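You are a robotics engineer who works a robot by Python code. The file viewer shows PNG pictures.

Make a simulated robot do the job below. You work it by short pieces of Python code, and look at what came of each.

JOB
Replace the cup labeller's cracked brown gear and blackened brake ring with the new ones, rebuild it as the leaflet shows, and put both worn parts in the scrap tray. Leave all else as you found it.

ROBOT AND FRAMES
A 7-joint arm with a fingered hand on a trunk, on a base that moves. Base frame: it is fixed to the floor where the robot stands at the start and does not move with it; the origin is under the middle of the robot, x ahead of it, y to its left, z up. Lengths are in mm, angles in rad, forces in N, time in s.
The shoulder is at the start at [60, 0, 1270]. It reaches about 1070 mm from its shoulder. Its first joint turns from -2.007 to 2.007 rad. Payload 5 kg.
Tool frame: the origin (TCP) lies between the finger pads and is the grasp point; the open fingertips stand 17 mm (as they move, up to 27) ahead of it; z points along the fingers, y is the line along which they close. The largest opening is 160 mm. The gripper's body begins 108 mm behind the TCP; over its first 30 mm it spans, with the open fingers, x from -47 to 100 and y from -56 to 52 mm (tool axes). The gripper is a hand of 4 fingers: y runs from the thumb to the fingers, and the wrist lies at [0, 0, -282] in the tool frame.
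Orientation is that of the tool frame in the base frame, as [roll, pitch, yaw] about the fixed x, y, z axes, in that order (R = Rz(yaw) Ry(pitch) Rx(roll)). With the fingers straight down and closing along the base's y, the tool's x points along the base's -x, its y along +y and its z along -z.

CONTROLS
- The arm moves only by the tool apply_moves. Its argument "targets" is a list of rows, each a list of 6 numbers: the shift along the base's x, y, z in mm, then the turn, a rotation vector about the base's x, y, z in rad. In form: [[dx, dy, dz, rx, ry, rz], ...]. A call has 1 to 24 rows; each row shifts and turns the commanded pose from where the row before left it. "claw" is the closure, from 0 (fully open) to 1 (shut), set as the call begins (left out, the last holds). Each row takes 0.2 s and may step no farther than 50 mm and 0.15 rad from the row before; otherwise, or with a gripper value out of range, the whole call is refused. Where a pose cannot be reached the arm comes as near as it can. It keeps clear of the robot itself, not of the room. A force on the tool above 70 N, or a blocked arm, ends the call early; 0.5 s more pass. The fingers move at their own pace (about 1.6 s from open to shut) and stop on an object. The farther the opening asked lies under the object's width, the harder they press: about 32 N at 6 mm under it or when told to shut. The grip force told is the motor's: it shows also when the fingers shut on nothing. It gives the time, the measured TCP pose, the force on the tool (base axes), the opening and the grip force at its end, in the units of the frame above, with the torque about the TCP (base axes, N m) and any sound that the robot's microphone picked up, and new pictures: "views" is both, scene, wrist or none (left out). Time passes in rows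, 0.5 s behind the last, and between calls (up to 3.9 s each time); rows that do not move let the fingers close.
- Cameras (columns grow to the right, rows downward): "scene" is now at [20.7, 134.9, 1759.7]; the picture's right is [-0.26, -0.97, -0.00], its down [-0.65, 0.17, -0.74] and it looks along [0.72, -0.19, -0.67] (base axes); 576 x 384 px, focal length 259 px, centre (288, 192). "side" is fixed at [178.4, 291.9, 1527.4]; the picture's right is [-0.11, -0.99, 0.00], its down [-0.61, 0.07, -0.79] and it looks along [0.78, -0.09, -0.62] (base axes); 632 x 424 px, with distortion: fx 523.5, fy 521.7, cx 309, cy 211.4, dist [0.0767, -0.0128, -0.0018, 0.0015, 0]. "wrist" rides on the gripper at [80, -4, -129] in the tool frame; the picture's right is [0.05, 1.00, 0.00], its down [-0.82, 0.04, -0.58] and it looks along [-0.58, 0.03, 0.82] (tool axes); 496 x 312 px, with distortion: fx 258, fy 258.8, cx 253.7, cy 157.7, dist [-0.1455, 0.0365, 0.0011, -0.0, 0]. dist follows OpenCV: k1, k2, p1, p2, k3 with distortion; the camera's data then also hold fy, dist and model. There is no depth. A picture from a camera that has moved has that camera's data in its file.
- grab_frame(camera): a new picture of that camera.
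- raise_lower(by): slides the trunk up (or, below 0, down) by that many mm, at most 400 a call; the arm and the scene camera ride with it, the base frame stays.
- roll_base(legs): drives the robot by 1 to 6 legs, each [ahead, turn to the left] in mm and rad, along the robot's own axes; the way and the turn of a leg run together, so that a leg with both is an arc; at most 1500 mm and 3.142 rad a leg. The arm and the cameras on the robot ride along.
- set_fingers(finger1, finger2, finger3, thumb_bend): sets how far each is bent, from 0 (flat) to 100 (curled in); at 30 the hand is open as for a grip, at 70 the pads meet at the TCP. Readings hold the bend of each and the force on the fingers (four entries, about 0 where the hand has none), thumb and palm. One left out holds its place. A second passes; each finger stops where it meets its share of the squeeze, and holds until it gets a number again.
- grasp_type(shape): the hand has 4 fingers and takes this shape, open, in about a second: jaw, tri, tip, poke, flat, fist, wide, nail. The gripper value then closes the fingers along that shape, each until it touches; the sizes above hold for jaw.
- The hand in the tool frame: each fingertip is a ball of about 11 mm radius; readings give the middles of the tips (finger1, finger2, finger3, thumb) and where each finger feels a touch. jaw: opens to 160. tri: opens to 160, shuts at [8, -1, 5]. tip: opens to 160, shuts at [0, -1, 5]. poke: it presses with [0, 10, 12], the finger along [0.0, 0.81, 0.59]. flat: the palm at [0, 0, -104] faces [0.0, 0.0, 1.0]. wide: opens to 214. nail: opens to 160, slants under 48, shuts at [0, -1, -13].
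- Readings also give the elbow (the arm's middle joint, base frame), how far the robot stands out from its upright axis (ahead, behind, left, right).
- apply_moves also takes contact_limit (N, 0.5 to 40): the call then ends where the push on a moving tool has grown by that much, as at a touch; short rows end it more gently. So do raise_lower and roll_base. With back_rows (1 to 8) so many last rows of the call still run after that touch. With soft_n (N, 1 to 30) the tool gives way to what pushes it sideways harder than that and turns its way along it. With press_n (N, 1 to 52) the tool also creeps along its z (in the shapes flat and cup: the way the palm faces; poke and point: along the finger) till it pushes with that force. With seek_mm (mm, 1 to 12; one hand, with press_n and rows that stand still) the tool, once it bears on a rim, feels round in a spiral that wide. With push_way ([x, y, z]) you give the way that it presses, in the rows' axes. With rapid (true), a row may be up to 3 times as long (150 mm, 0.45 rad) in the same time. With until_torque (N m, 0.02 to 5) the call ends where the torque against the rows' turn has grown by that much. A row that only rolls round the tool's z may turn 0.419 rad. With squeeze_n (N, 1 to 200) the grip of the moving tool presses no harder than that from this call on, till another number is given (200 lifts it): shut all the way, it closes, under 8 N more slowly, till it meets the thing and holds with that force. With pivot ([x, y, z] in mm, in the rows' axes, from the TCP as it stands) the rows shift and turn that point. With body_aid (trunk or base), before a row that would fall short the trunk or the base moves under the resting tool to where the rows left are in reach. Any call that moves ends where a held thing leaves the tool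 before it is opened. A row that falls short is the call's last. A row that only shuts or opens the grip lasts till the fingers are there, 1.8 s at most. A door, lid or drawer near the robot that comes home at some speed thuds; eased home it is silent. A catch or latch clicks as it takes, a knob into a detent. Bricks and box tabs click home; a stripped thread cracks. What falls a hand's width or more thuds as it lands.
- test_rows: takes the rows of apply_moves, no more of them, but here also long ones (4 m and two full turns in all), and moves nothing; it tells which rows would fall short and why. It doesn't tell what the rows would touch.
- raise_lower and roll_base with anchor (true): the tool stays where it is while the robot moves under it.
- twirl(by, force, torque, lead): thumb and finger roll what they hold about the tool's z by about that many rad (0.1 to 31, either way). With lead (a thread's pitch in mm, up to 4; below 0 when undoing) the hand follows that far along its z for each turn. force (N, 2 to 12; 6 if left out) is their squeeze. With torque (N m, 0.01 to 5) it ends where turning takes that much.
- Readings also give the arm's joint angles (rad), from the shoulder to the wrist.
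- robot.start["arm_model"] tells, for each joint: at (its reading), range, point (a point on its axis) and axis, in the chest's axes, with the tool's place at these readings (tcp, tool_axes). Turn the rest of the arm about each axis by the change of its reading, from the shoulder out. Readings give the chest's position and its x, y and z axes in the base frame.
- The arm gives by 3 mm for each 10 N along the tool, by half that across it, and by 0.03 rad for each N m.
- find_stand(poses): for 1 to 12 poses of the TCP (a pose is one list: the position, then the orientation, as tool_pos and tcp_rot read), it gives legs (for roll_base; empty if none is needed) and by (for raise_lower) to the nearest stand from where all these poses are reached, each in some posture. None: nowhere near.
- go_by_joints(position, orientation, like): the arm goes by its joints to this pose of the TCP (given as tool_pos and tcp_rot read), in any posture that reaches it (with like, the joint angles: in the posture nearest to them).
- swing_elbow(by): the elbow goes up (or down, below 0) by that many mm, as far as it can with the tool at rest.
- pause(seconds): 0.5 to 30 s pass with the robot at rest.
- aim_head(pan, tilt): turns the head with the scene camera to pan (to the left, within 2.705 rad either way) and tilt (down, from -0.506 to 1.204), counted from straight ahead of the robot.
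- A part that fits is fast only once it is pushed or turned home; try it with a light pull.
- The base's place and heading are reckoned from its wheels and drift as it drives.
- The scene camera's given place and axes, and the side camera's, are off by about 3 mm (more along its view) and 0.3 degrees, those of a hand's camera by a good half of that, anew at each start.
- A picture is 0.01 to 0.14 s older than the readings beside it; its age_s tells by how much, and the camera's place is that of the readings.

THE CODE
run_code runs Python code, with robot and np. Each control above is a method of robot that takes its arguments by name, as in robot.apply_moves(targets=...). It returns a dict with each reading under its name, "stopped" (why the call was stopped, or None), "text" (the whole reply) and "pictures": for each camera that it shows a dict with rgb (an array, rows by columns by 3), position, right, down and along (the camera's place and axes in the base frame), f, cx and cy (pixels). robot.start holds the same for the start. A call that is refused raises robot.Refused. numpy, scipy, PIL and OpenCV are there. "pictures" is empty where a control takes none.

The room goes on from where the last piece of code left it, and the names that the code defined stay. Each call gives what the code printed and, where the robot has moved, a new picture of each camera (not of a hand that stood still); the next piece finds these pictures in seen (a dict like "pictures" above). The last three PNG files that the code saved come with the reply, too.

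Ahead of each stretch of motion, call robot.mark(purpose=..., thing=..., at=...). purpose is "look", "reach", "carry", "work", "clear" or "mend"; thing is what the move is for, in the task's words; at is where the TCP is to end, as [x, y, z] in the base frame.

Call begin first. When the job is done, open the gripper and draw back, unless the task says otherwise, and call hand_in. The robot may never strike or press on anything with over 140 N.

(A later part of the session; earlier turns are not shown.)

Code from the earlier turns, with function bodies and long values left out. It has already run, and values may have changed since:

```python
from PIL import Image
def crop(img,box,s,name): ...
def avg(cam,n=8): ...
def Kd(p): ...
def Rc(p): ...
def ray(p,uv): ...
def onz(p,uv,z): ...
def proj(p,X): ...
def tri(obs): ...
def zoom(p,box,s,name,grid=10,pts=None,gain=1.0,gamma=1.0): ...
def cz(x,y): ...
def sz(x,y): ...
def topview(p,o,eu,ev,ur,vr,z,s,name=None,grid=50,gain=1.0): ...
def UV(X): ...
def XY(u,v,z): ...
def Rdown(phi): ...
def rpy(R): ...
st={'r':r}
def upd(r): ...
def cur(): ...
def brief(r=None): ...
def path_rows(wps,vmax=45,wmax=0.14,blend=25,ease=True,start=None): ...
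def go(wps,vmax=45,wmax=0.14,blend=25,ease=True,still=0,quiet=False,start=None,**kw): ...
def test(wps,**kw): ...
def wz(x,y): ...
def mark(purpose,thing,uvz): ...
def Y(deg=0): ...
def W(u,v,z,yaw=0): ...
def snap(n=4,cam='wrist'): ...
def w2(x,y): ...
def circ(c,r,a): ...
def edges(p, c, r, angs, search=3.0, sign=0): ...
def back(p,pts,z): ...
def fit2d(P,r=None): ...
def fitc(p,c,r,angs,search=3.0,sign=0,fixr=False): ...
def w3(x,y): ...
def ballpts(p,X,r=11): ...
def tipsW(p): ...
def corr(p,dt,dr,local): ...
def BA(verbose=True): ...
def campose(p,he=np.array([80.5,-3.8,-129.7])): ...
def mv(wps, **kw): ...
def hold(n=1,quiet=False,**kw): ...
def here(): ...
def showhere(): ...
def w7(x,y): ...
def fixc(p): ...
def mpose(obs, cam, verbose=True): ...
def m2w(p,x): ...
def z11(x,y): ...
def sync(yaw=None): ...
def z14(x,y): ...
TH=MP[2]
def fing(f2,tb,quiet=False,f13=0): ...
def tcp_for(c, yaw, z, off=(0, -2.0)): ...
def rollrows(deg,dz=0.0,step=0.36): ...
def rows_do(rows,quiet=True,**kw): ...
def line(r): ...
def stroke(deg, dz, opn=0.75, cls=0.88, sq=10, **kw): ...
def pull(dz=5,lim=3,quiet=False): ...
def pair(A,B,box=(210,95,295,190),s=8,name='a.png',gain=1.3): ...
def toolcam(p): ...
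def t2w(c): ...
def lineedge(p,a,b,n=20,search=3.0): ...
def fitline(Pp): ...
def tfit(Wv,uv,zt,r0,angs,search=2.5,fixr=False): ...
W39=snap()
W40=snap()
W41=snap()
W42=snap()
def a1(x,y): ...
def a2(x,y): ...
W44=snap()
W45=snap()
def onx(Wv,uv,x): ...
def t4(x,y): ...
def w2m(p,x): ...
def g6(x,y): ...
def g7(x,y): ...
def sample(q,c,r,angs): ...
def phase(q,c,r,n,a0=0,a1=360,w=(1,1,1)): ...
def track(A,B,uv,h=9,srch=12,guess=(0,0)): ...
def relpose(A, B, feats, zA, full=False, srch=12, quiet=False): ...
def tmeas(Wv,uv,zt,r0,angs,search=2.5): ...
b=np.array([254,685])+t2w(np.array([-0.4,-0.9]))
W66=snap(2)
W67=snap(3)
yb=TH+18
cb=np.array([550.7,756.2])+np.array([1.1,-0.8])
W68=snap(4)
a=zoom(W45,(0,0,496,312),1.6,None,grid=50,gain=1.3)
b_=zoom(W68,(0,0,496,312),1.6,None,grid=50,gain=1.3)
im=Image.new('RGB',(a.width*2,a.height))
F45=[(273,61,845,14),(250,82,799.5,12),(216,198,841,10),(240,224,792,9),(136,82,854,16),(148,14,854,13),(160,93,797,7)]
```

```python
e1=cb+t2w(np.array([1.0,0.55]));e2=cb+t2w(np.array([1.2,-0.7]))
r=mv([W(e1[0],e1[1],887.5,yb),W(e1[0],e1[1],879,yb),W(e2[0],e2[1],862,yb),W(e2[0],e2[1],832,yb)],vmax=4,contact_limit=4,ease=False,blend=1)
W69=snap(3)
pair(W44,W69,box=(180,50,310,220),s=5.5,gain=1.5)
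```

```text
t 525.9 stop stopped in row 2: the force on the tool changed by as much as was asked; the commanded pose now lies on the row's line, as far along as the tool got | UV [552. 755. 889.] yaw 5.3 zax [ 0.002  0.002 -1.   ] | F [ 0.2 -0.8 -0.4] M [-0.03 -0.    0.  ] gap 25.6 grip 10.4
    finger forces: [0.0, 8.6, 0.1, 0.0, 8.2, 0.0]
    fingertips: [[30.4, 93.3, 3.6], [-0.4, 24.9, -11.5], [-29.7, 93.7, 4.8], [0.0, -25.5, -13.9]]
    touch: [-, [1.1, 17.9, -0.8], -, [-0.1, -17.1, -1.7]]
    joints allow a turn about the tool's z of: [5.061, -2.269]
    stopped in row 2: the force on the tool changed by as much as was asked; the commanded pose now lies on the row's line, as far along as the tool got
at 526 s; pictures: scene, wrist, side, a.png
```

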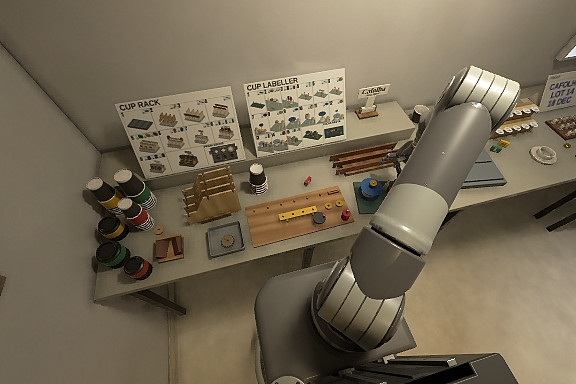

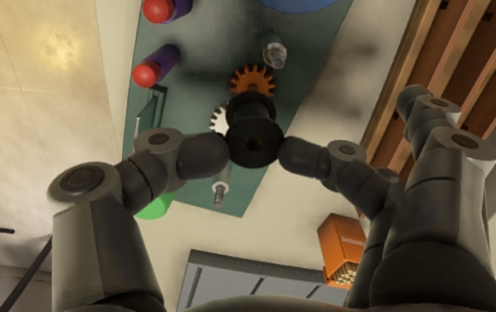

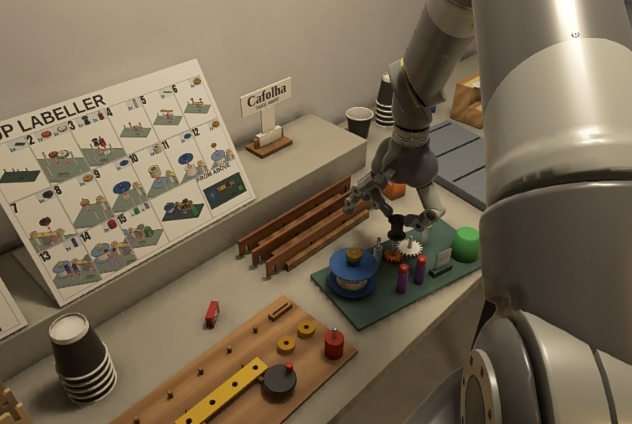

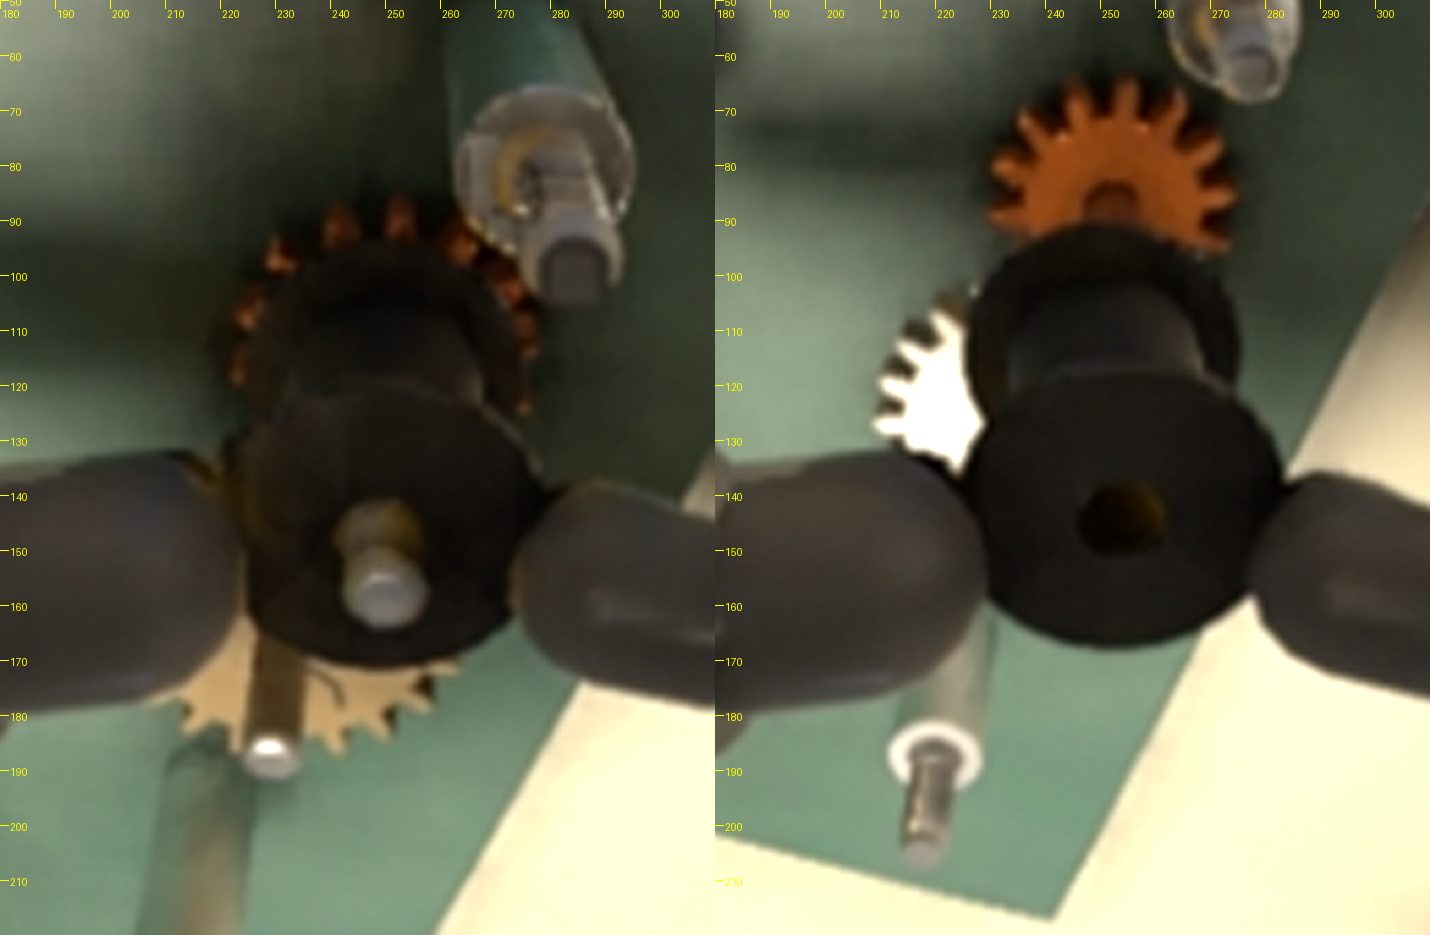

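```python
f=0.4;p=cb+(e1-cb)*f
st['cmd']=(XY(p[0],p[1],889),Y(yb))
r=mv([W(e1[0],e1[1],887,yb),W(e1[0],e1[1],879,yb),W(e2[0],e2[1],862,yb),W(e2[0],e2[1],832,yb)],vmax=3.5,contact_limit=5.5,ease=True,blend=1)
W69=snap(3)
pair(W44,W69,box=(180,50,310,220),s=5.5,gain=1.5)
```

```text
t 529.9 stop stopped in row 17: the force on the tool changed by as much as was asked; the commanded pose now lies on the row's line, as far along as the tool got | UV [552.  755.1 838. ] yaw 5.3 zax [ 0.003  0.001 -1.   ] | F [-1.   0.4  0.4] M [ 0.01 -0.01  0.  ] gap 25.8 grip 10.0
    finger forces: [0.1, 9.8, 0.1, 0.0, 9.2, 0.1]
    fingertips: [[30.4, 93.3, 3.6], [0.6, 23.9, -12.3], [-29.7, 93.7, 4.8], [0.0, -25.5, -13.9]]
    touch: [-, [1.2, 18.2, -2.6], -, [0.5, -17.8, -2.0]]
    joints allow a turn about the tool's z of: [5.061, -2.269]
    stopped in row 17: the force on the tool changed by as much as was asked; the commanded pose now lies on the row's line, as far along as the tool got
at 530 s; pictures: scene, wrist, side, a.png
```

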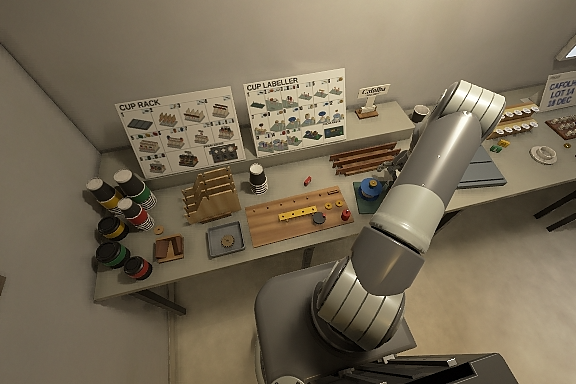

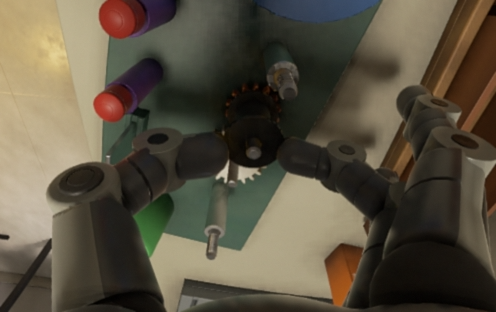

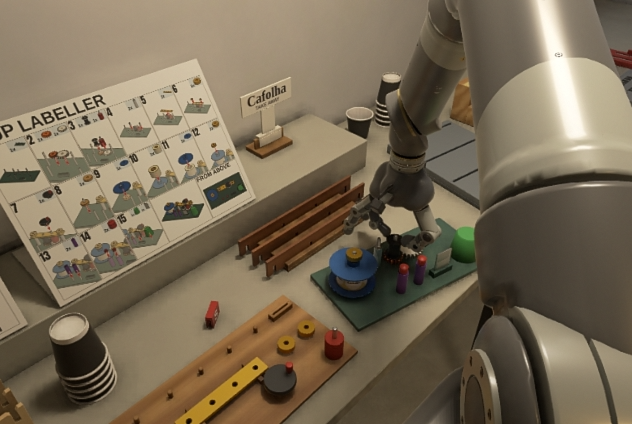

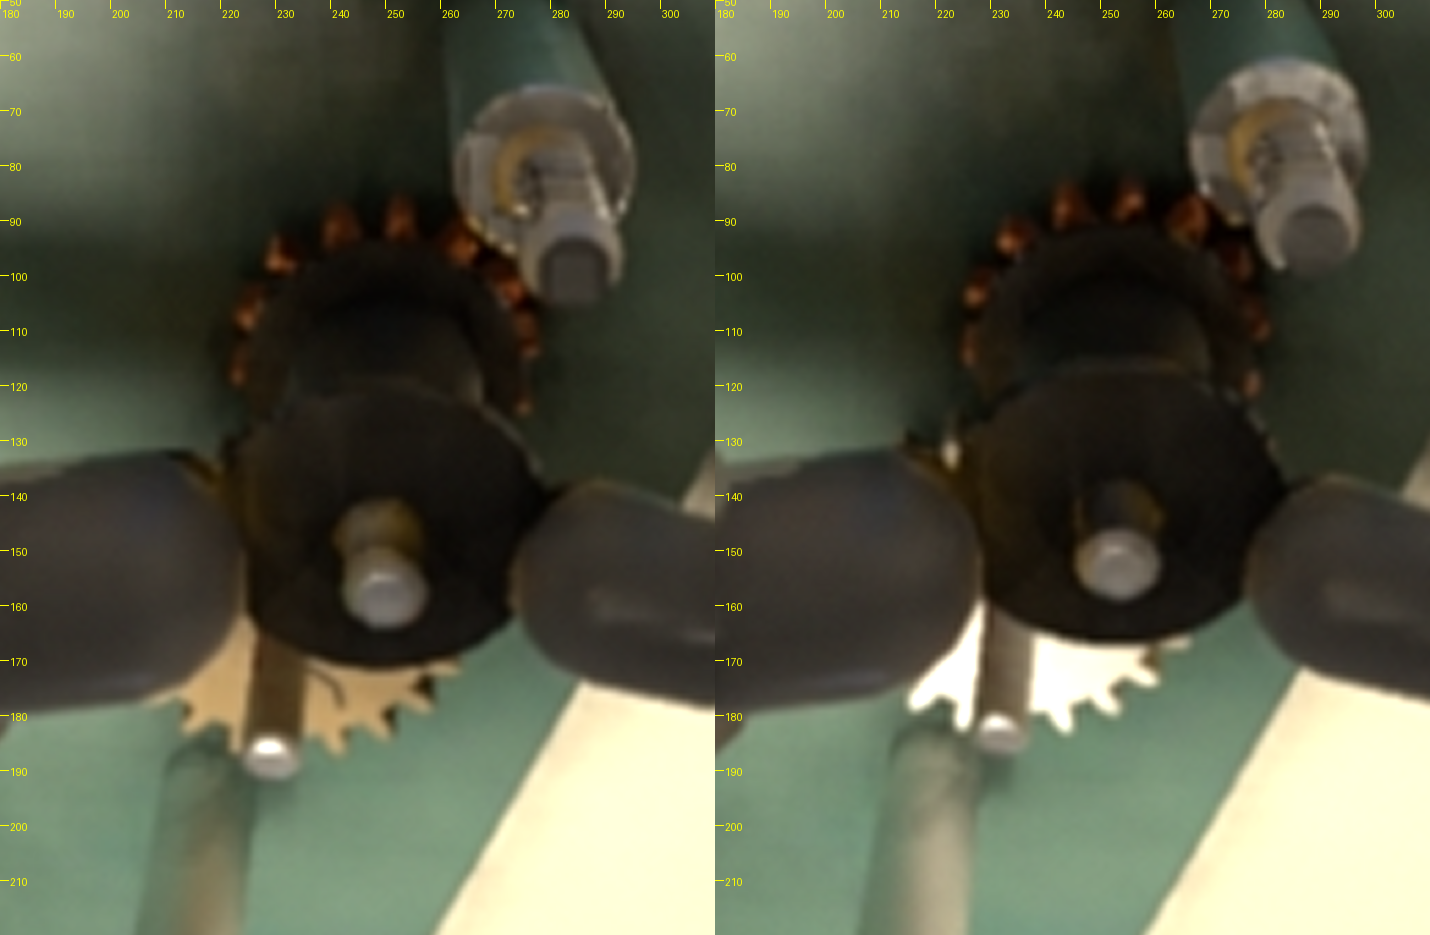

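```python
st['cmd']=(XY(e2[0],e2[1],837.5),Y(yb))
r=mv([W(e2[0],e2[1],834.5,yb)],vmax=1.5,contact_limit=5,ease=False)
st['cmd']=(XY(e2[0],e2[1],835),Y(yb))
mark('clear','black roller',(e2[0],e2[1],900))
r=hold(2,claw=0.72)
W70=snap(3)
pair(W44,W70,box=(180,50,310,220),s=5.5,gain=1.5)
ims=[zoom(w,(150,40,370,240),3.5,None,grid=20,gain=1.4) for w in (W39,W40,W41,W42)]
im=Image.new('RGB',(ims[0].width*2,ims[0].height*2))
for i,a in enumerate(ims): im.paste(a,((i%2)*a.width,(i//2)*a.height))
im.save('b.png')
```

```text
t 530.6 stop None | UV [552.1 755.2 837.7] yaw 5.2 zax [ 0.007  0.    -1.   ] | F [-2.2 -1.2  4.4] M [ 0.03 -0.02  0.  ] gap 25.9 grip 10.0
    finger forces: [0.0, 10.9, 0.1, 0.0, 10.7, 0.0]
    fingertips: [[30.4, 93.3, 3.6], [0.6, 23.9, -12.3], [-29.7, 93.7, 4.8], [0.0, -25.5, -13.9]]
    touch: [-, [0.8, 18.4, -1.5], -, [1.1, -16.8, -2.5]]
    joints allow a turn about the tool's z of: [5.061, -2.269]
t 532.7 stop None | UV [552.1 755.1 837.6] yaw 5.2 zax [ 0.006 -0.001 -1.   ] | F [-0.4  0.5 -0.6] M [-0.    0.01 -0.03] gap 46.8 grip 0.0
    mean force: [-0.02, 0.18, 0.29]
    finger forces: [0.0, 0.1, 0.0, 0.0, 0.0, 0.0]
    fingertips: [[29.3, 124.4, -13.9], [0.3, 32.1, -10.8], [-29.4, 124.7, -14.2], [-0.3, -35.8, -14.0]]
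    joints allow a turn about the tool's z of: [5.061, -2.269]
at 533 s; pictures: scene, wrist, side, a.png, b.png
```

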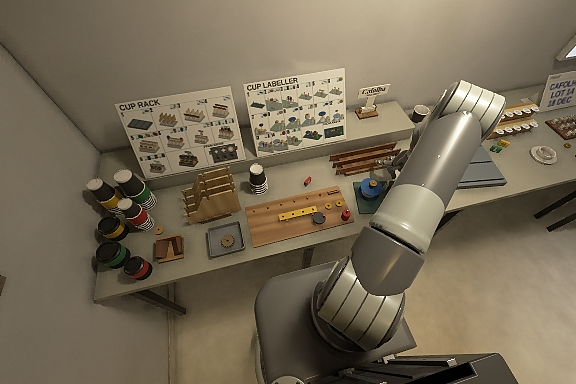

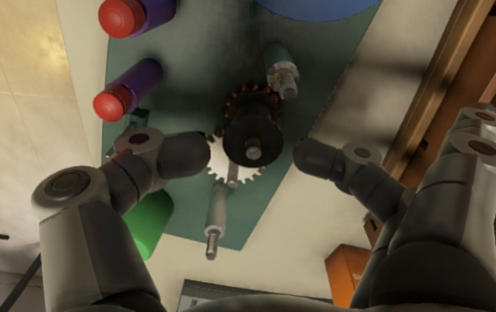

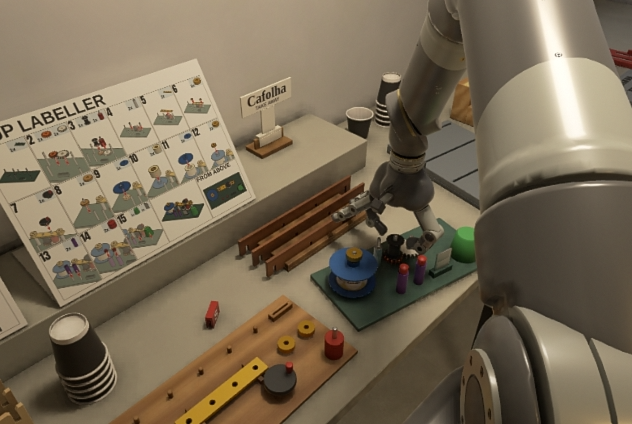

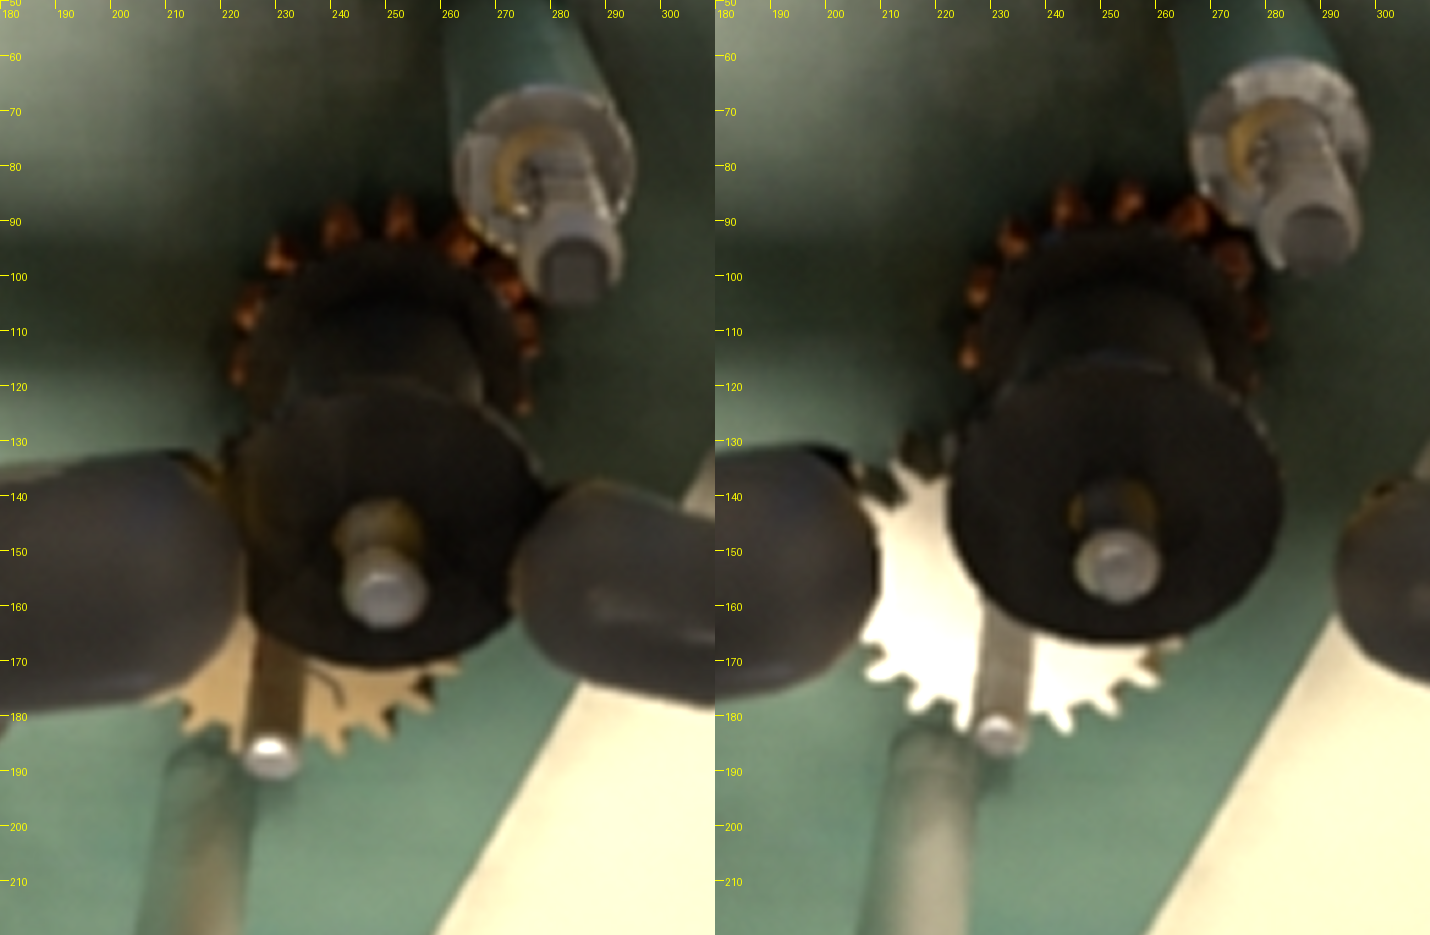

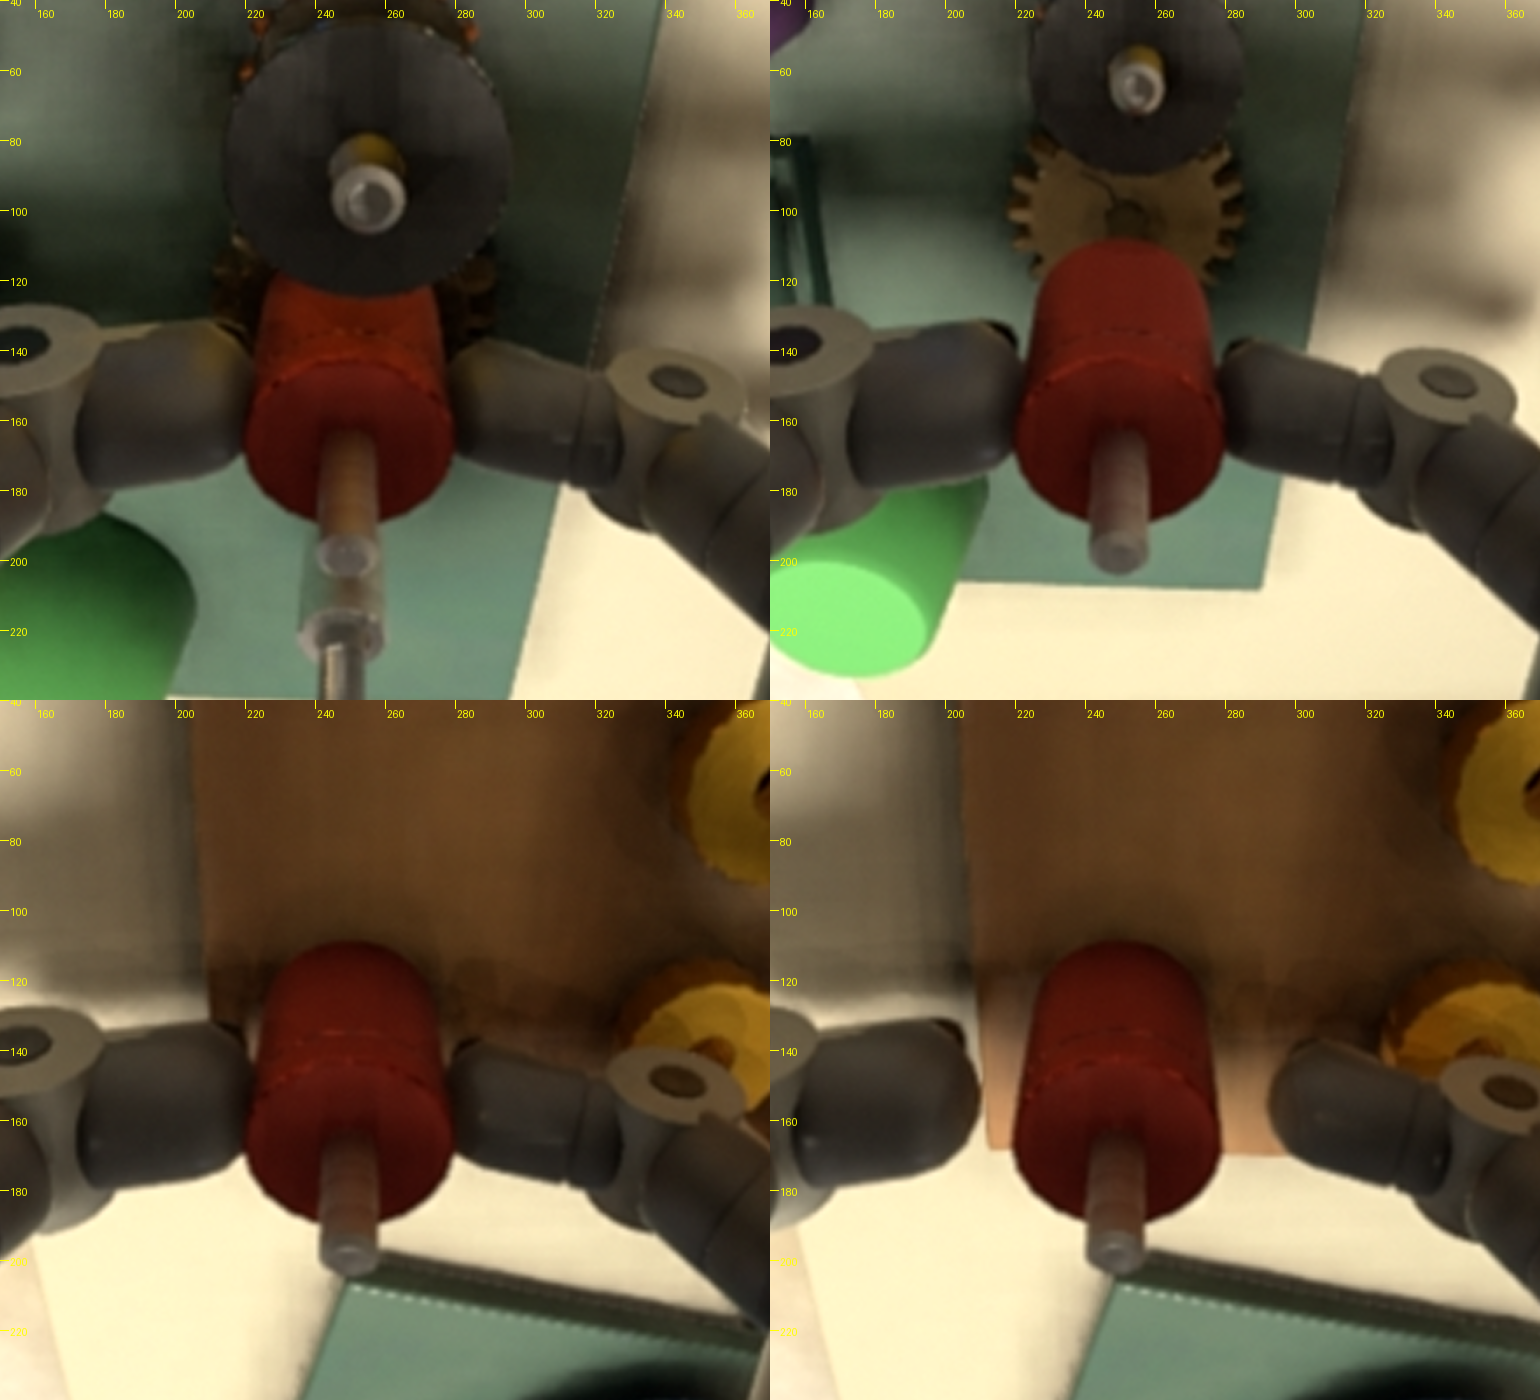

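```python
st['cmd']=(XY(e2[0],e2[1],836),Y(yb))
mark('reach','red roller',(298,684.3,803.5))
r=mv([W(e2[0],e2[1],905,yb),W(420,715,912,2),W(298,684.3,885,0),W(298,684.3,814,0)],vmax=42,blend=28)
showhere()
W71=snap(3)
for w,uv,zt in ((W39,(249.5,166),21),(W40,(249.5,166),21),(W41,(249.5,166),21),(W42,(249.5,166),21),(W71,(249.5,156),21-10.5)):
    c,r_,res=tfit(w,uv,zt,16,np.r_[np.arange(-75,-19,4),np.arange(20,76,4),np.arange(140,221,5)],search=3);print(np.round(c,2),round(r_,2),np.round(np.abs(res).max(),2))
pair(W42,W71,box=(190,90,320,220),s=5.5,gain=1.5)
```

```text
t 535.4 stop None | UV [297.4 685.1 812.5] yaw 0.2 zax [ 0.004 -0.002 -1.   ] | F [0.2 0.1 0.5] M [ 0.03 -0.01  0.01] gap 46.9 grip 0.1
    finger forces: [0.1, 0.0, 0.1, 0.1, 0.1, 0.0]
    fingertips: [[29.5, 122.3, -12.8], [0.3, 32.1, -10.8], [-29.4, 124.7, -14.2], [-0.3, -35.8, -14.0]]
    joints allow a turn about the tool's z of: [4.887, -3.491]
true UV [298.34 683.51 812.3 ] yaw 0.06 zax [ 0.0036  0.0026 -1.    ]
[ 3.01 -2.51 21.  ] 15.87 0.08
[ 3.2  -2.33 21.  ] 15.59 0.11
[ 2.77 -2.4  21.  ] 15.99 0.07
[ 2.7  -2.72 21.  ] 15.89 0.07
[ 4.1  -2.35 10.5 ] 15.87 0.07
at 535 s; pictures: scene, wrist, side, a.png
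```

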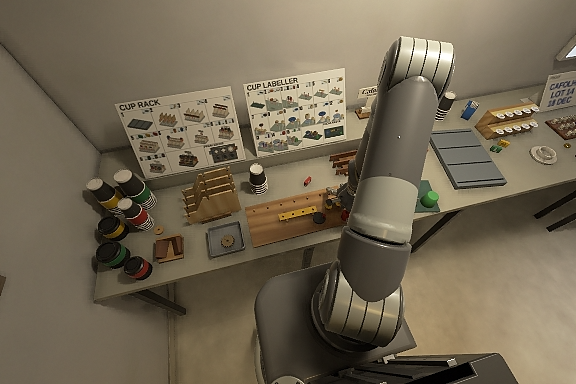

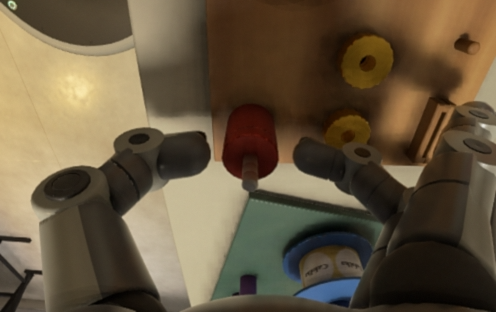

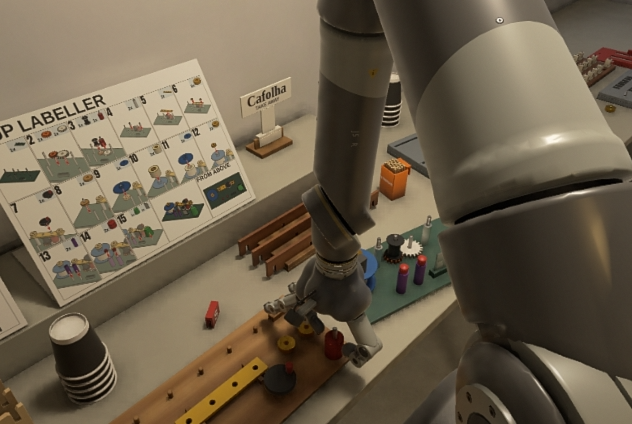

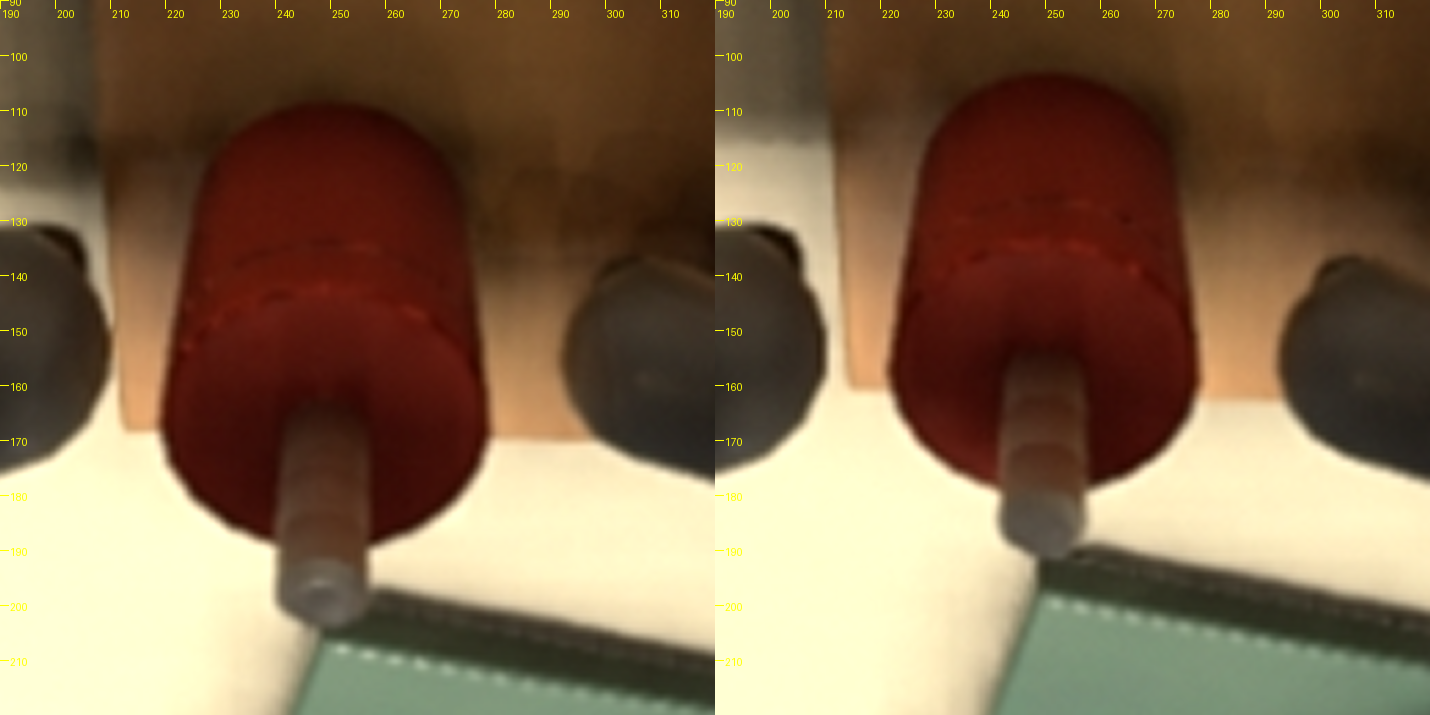

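```python
r=mv([W(298,684.3,804.3,0)],vmax=6,quiet=True)
r=hold(3,claw=0.87,squeeze_n=12)
mark('carry','red roller',(592.3,746.8,817))
r=mv([W(298,684.3,822,0)],vmax=6)
W72=snap(3)
RA=np.r_[np.arange(-75,-19,4),np.arange(20,76,4),np.arange(140,221,5)]
def redfit(w):
    c,r_,res=tfit(w,(249.5,166),21,16,RA,search=3);cb_,rb,resb=tfit(w,(250,128),-18,16,np.arange(120,241,5),search=3)
    print('top',np.round(c,2),round(r_,2),np.round(np.abs(res).max(),2),'bottom',np.round(cb_,2),round(rb,2),np.round(np.abs(resb).max(),2))
for w in (W40,W41,W72): redfit(w)
pair(W40,W72,box=(190,90,320,220),s=5.5,gain=1.5)
```

```text
t 537.8 stop None | UV [296.5 683.2 802.9] yaw 0.2 zax [ 0.005 -0.001 -1.   ] | F [ 0.6 -0.6  0.5] M [-0.01  0.05 -0.03] gap 27.0 grip 11.5
    mean force: [-0.05, -0.15, 0.08]
    finger forces: [0.0, 9.3, 0.0, 0.0, 9.3, 0.0]
    fingertips: [[29.6, 103.3, 1.4], [0.0, 24.5, -11.5], [-29.2, 103.0, 0.4], [-0.3, -25.0, -13.8]]
    touch: [-, [-1.6, 15.7, -12.0], -, [-1.5, -15.6, -13.3]]
    joints allow a turn about the tool's z of: [4.887, -3.491]
t 539.0 stop None | UV [296.7 684.4 822.8] yaw 0.2 zax [ 0.005 -0.001 -1.   ] | F [ 0.4 -0.2  0.2] M [0.02 0.03 0.  ] gap 27.0 grip 12.7
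    finger forces: [0.1, 9.7, 0.0, 0.0, 9.7, 0.1]
    fingertips: [[29.8, 95.3, 4.3], [0.0, 24.5, -11.5], [-30.5, 94.6, 4.3], [-0.3, -25.0, -13.8]]
    touch: [-, [-2.5, 16.8, -11.7], -, [-2.3, -16.2, -14.2]]
    joints allow a turn about the tool's z of: [4.887, -3.491]
top [ 3.2  -2.33 21.  ] 15.59 0.11 bottom [  2.19  -2.46 -18.  ] 15.81 0.04
top [ 2.77 -2.4  21.  ] 15.99 0.07 bottom [  3.17  -2.62 -18.  ] 16.26 0.06
top [ 2.45 -0.94 21.  ] 17.16 0.24 bottom [ -0.14  -4.56 -18.  ] 15.74 0.17
at 539 s; pictures: scene, wrist, side, a.png
```

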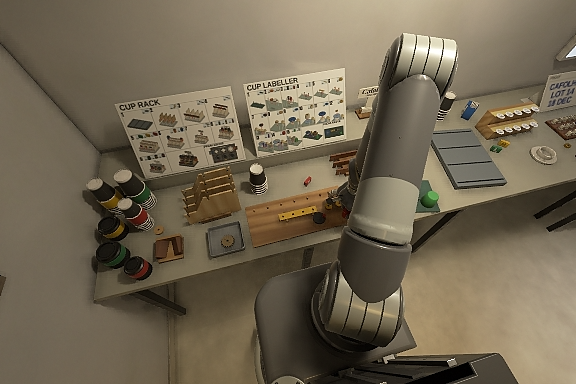

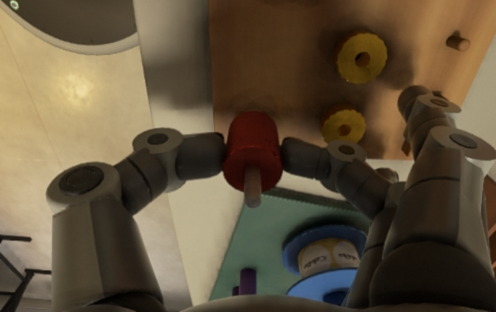

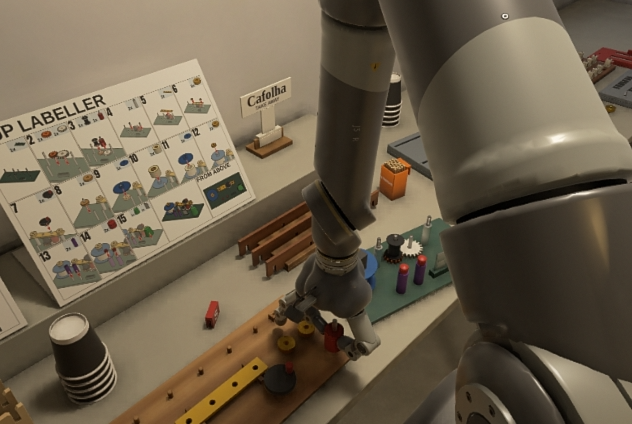

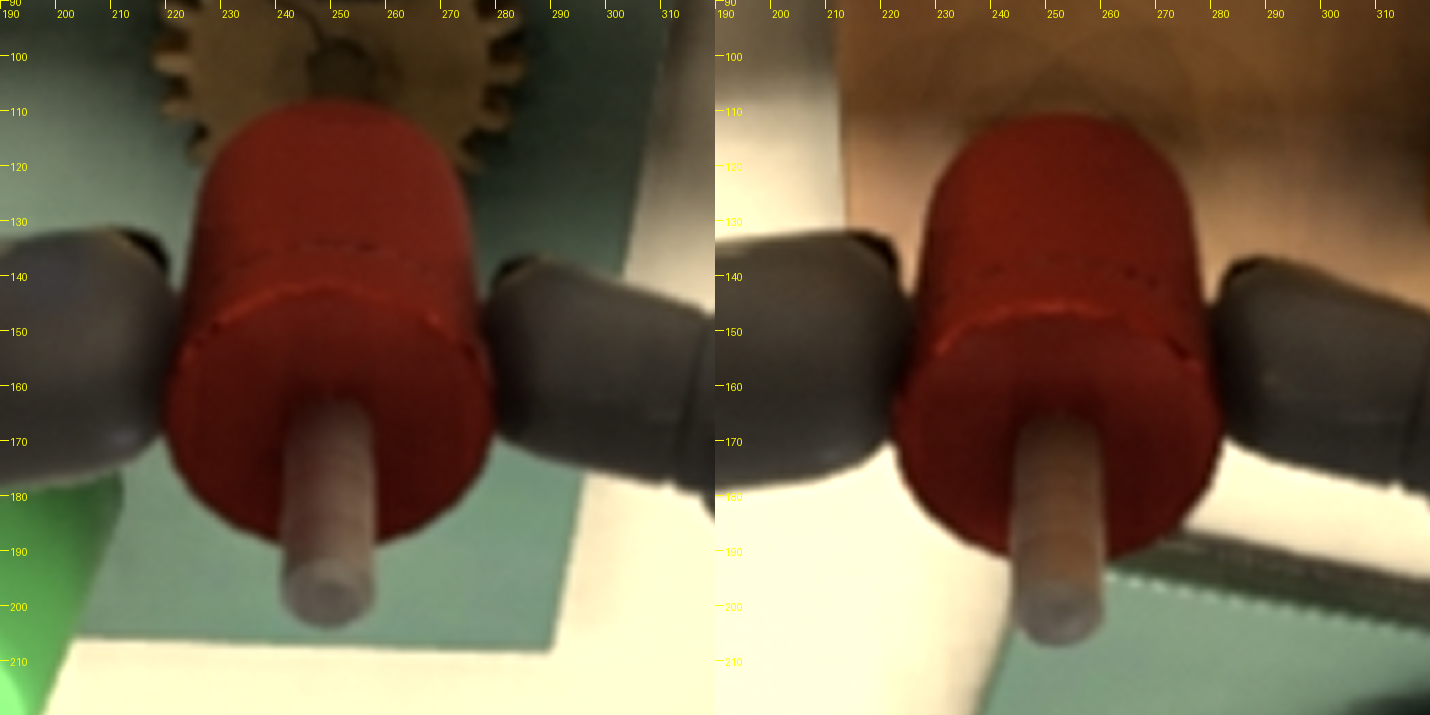

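```python
def redfit(w,d=(0,0)):
    c,r_,res=tfit(w,(249.5+d[0],166+d[1]),21,16,RA,search=2);cb_,rb,resb=tfit(w,(250+d[0],128+d[1]),-18,16,np.arange(110,251,5),search=2,fixr=True)
    print('top',np.round(c,2),round(r_,2),np.round(np.abs(res).max(),2),'bottom',np.round(cb_,2),round(rb,2),np.round(np.abs(resb).max(),2));return c,cb_
redfit(W40);redfit(W41);t_,b_=redfit(W72,(2.3,3))
cr=np.array([592.3,746.8])+np.array([-2.0,-0.9])
r=mv([W(300,686,908,0),W(cr[0],cr[1],908,TH),W(cr[0],cr[1],853,TH)],vmax=38,blend=25)
showhere()
W73=snap(4)
redfit(W73,(2.3,3))
a=zoom(W40,(0,0,496,312),1.6,None,grid=50,gain=1.3);b_=zoom(W73,(0,0,496,312),1.6,None,grid=50,gain=1.3)
im=Image.new('RGB',(a.width*2,a.height));im.paste(a,(0,0));im.paste(b_,(a.width,0));im.save('b.png')
pair(W40,W73,box=(180,20,310,230),s=5.5,gain=1.5)
```

```text
top [ 2.67 -2.39 21.  ] 15.95 0.11 bottom [  2.41  -2.43 -18.  ] 16.0 0.05
top [ 2.77 -2.4  21.  ] 15.99 0.07 bottom [  0.99  -1.19 -18.  ] 16.0 0.28
top [ 4.57 -0.75 21.  ] 16.08 0.08 bottom [  4.    -0.86 -18.  ] 16.0 0.09
t 542.1 stop None | UV [589.9 744.8 851.4] yaw -12.8 zax [ 0.007  0.001 -1.   ] | F [ 0.5  0.2 -0.6] M [-0.01 -0.01 -0.02] gap 26.6 grip 4.9
    finger forces: [0.1, 5.1, 0.0, 0.0, 5.0, 0.1]
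    fingertips: [[29.8, 95.3, 4.3], [0.5, 24.8, -11.4], [-29.9, 95.2, 4.0], [-0.3, -25.0, -13.8]]
    touch: [-, [-2.3, 16.2, -11.4], -, [-3.2, -14.8, -13.5]]
    joints allow a turn about the tool's z of: [4.712, -2.443]
true UV [591.76 745.26 851.9 ] yaw -12.81 zax [ 0.0035  0.0058 -1.    ]
top [ 4.22 -0.49 21.  ] 16.0 0.11 bottom [  4.24  -1.15 -18.  ] 16.0 0.04
at 542 s; pictures: scene, wrist, side, b.png, a.png
```

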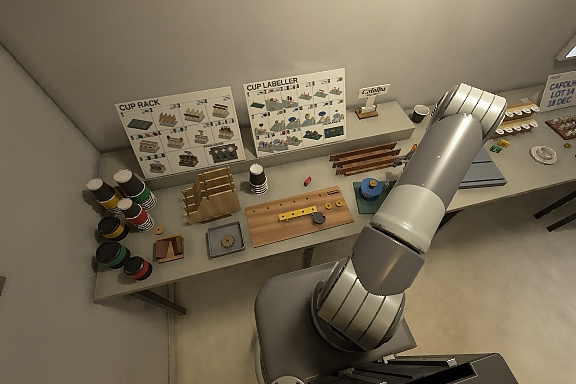

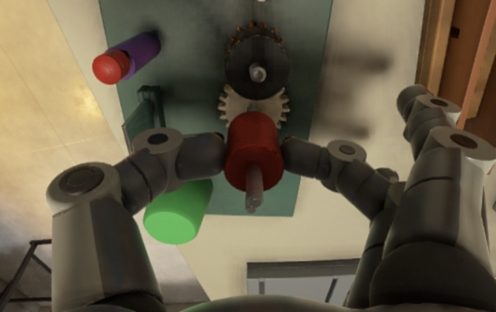

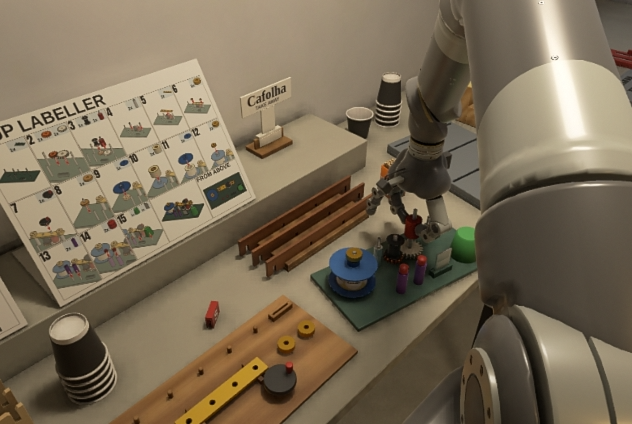

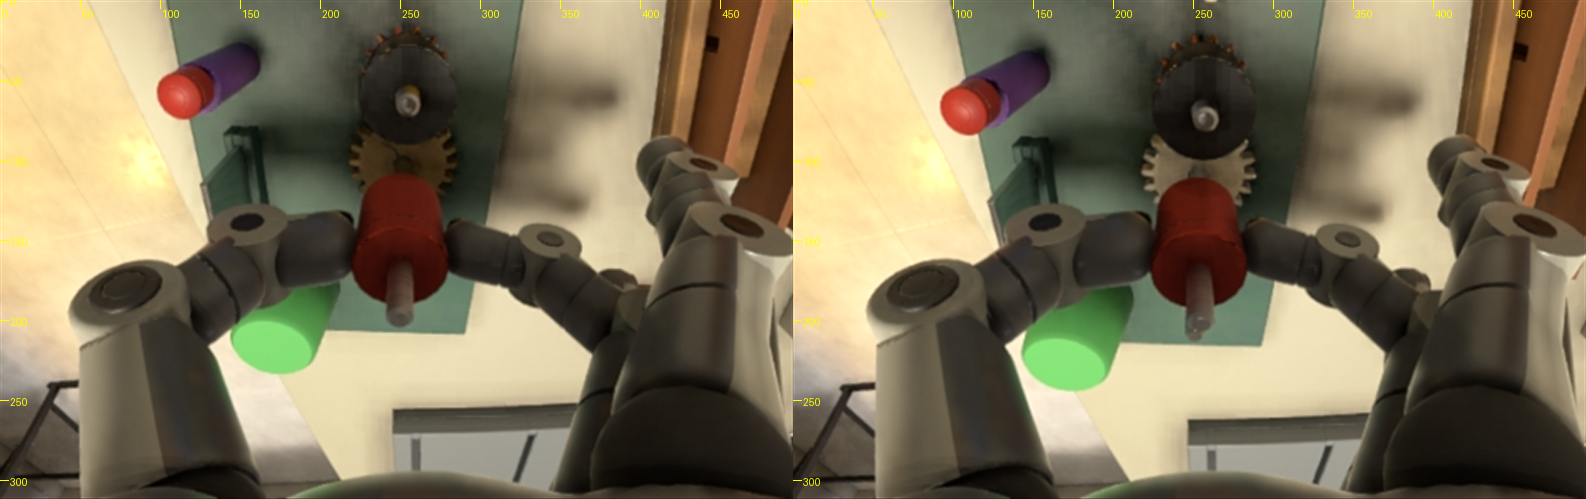

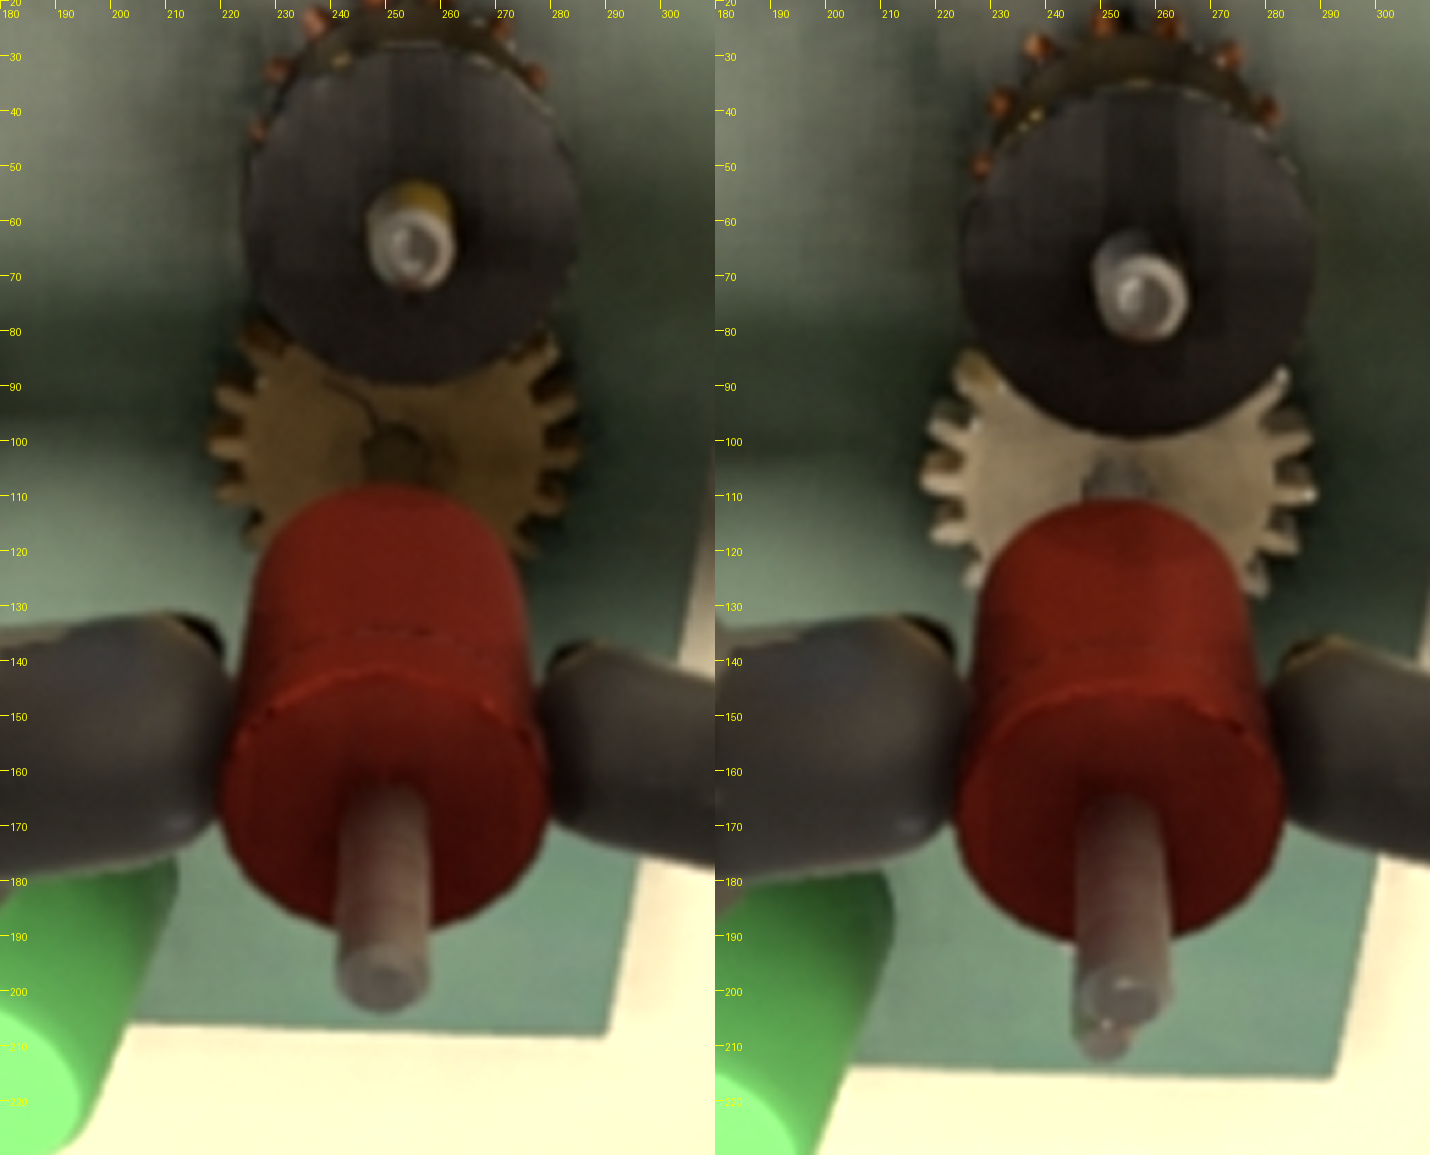

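```python
F40=[(254.5,64.5,849,10),(290,208,792,9),(115,59,854,18),(147,83,797,9),(171,226,845,14),(246,256,785,8),(445,27,800,8)]
s=relpose(W40,W73,F40,860,srch=16)
s=relpose(W40,W73,F40,860,srch=16,full=True,quiet=True)
q=toolcam(W40)
print('W40 axle',UV(onz(q,(254.6,64.6),849-860)).round(2),'pin foot',UV(onz(q,(251.5,102.5),799.5-860)).round(2))
print('W39 axle',UV(onz(q,(255,96.5),849-816.5)).round(2))
print('W73 axle',UV(onz(q,(257.8,74.2),849-852)).round(2))
for w,uv,z,n in ((W40,(251.3,102.5),860,'old'),(W73,(253,108.5),852,'new')):
    c,r_,res=tfit(w,uv,799.5-z,27.5,np.r_[np.arange(60,120,1),np.arange(240,300,1)],search=1.0); print(n,c.round(2))
```

```text
(254.5, 64.5) -> [257.38  73.9 ] 0.91
   (290, 208) -> [292.26 215.72] 0.99
   (115, 59) -> [108.98  68.12] 0.98
   (147, 83) -> [144.67  89.88] 0.98
   (171, 226) -> [171.42 236.68] 0.99
   (246, 256) -> [247.32 262.59] 0.99
   (445, 27) -> [454.1   31.93] 0.98
scene shift (tool UV) [1.95 1.44 9.7 ] rot mrad [2.8] res 0.82
scene shift (tool UV) [1.98 1.61 9.87] rot mrad [2.2 0.5 4.1] res 0.77
W40 axle [-42.42  -2.01 -11.  ] pin foot [  0.81  -2.05 -60.5 ]
W39 axle [-41.37  -1.91  32.5 ]
W73 axle [-39.64  -0.22  -3.  ]
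old [  1.53  -2.17 -60.5 ]
new [  2.08  -0.56 -52.5 ]
at 542 s; pictures: none, as the robot has not moved
```

```python
e1=cr+t2w(np.array([-0.6,0.1]))
r=mv([W(e1[0],e1[1],850,TH),W(e1[0],e1[1],814,TH)],vmax=3.5,contact_limit=5,ease=True,blend=1)
W74=snap(3);showhere()
redfit(W74,(2.3,3))
pair(W39,W74,box=(180,20,310,230),s=5.5,gain=1.5)
```

```text
t 545.3 stop stopped in row 13: the force on the tool changed by as much as was asked; the commanded pose now lies on the row's line, as far along as the tool got | UV [589.6 746.9 816.2] yaw -12.8 zax [ 0.007  0.001 -1.   ] | F [0.1 0.1 2.1] M [-0.02 -0.03  0.01] gap 27.7 grip 8.0
    finger forces: [0.1, 6.6, 0.1, 0.0, 6.7, 0.1]
    fingertips: [[29.8, 95.3, 4.3], [0.5, 24.1, -11.9], [-29.9, 95.2, 4.0], [-0.7, -25.6, -15.2]]
    touch: [-, [-1.5, 15.5, -11.5], -, [-3.1, -16.6, -15.1]]
    joints allow a turn about the tool's z of: [4.712, -2.443]
    stopped in row 13: the force on the tool changed by as much as was asked; the commanded pose now lies on the row's line, as far along as the tool got
true UV [589.75 746.34 816.7 ] yaw -12.85 zax [ 0.0038  0.007  -1.    ]
top [ 5.39 -1.02 21.  ] 16.38 0.09 bottom [  3.17  -1.72 -18.  ] 16.0 0.38
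at 545 s; pictures: scene, wrist, side, a.png
```

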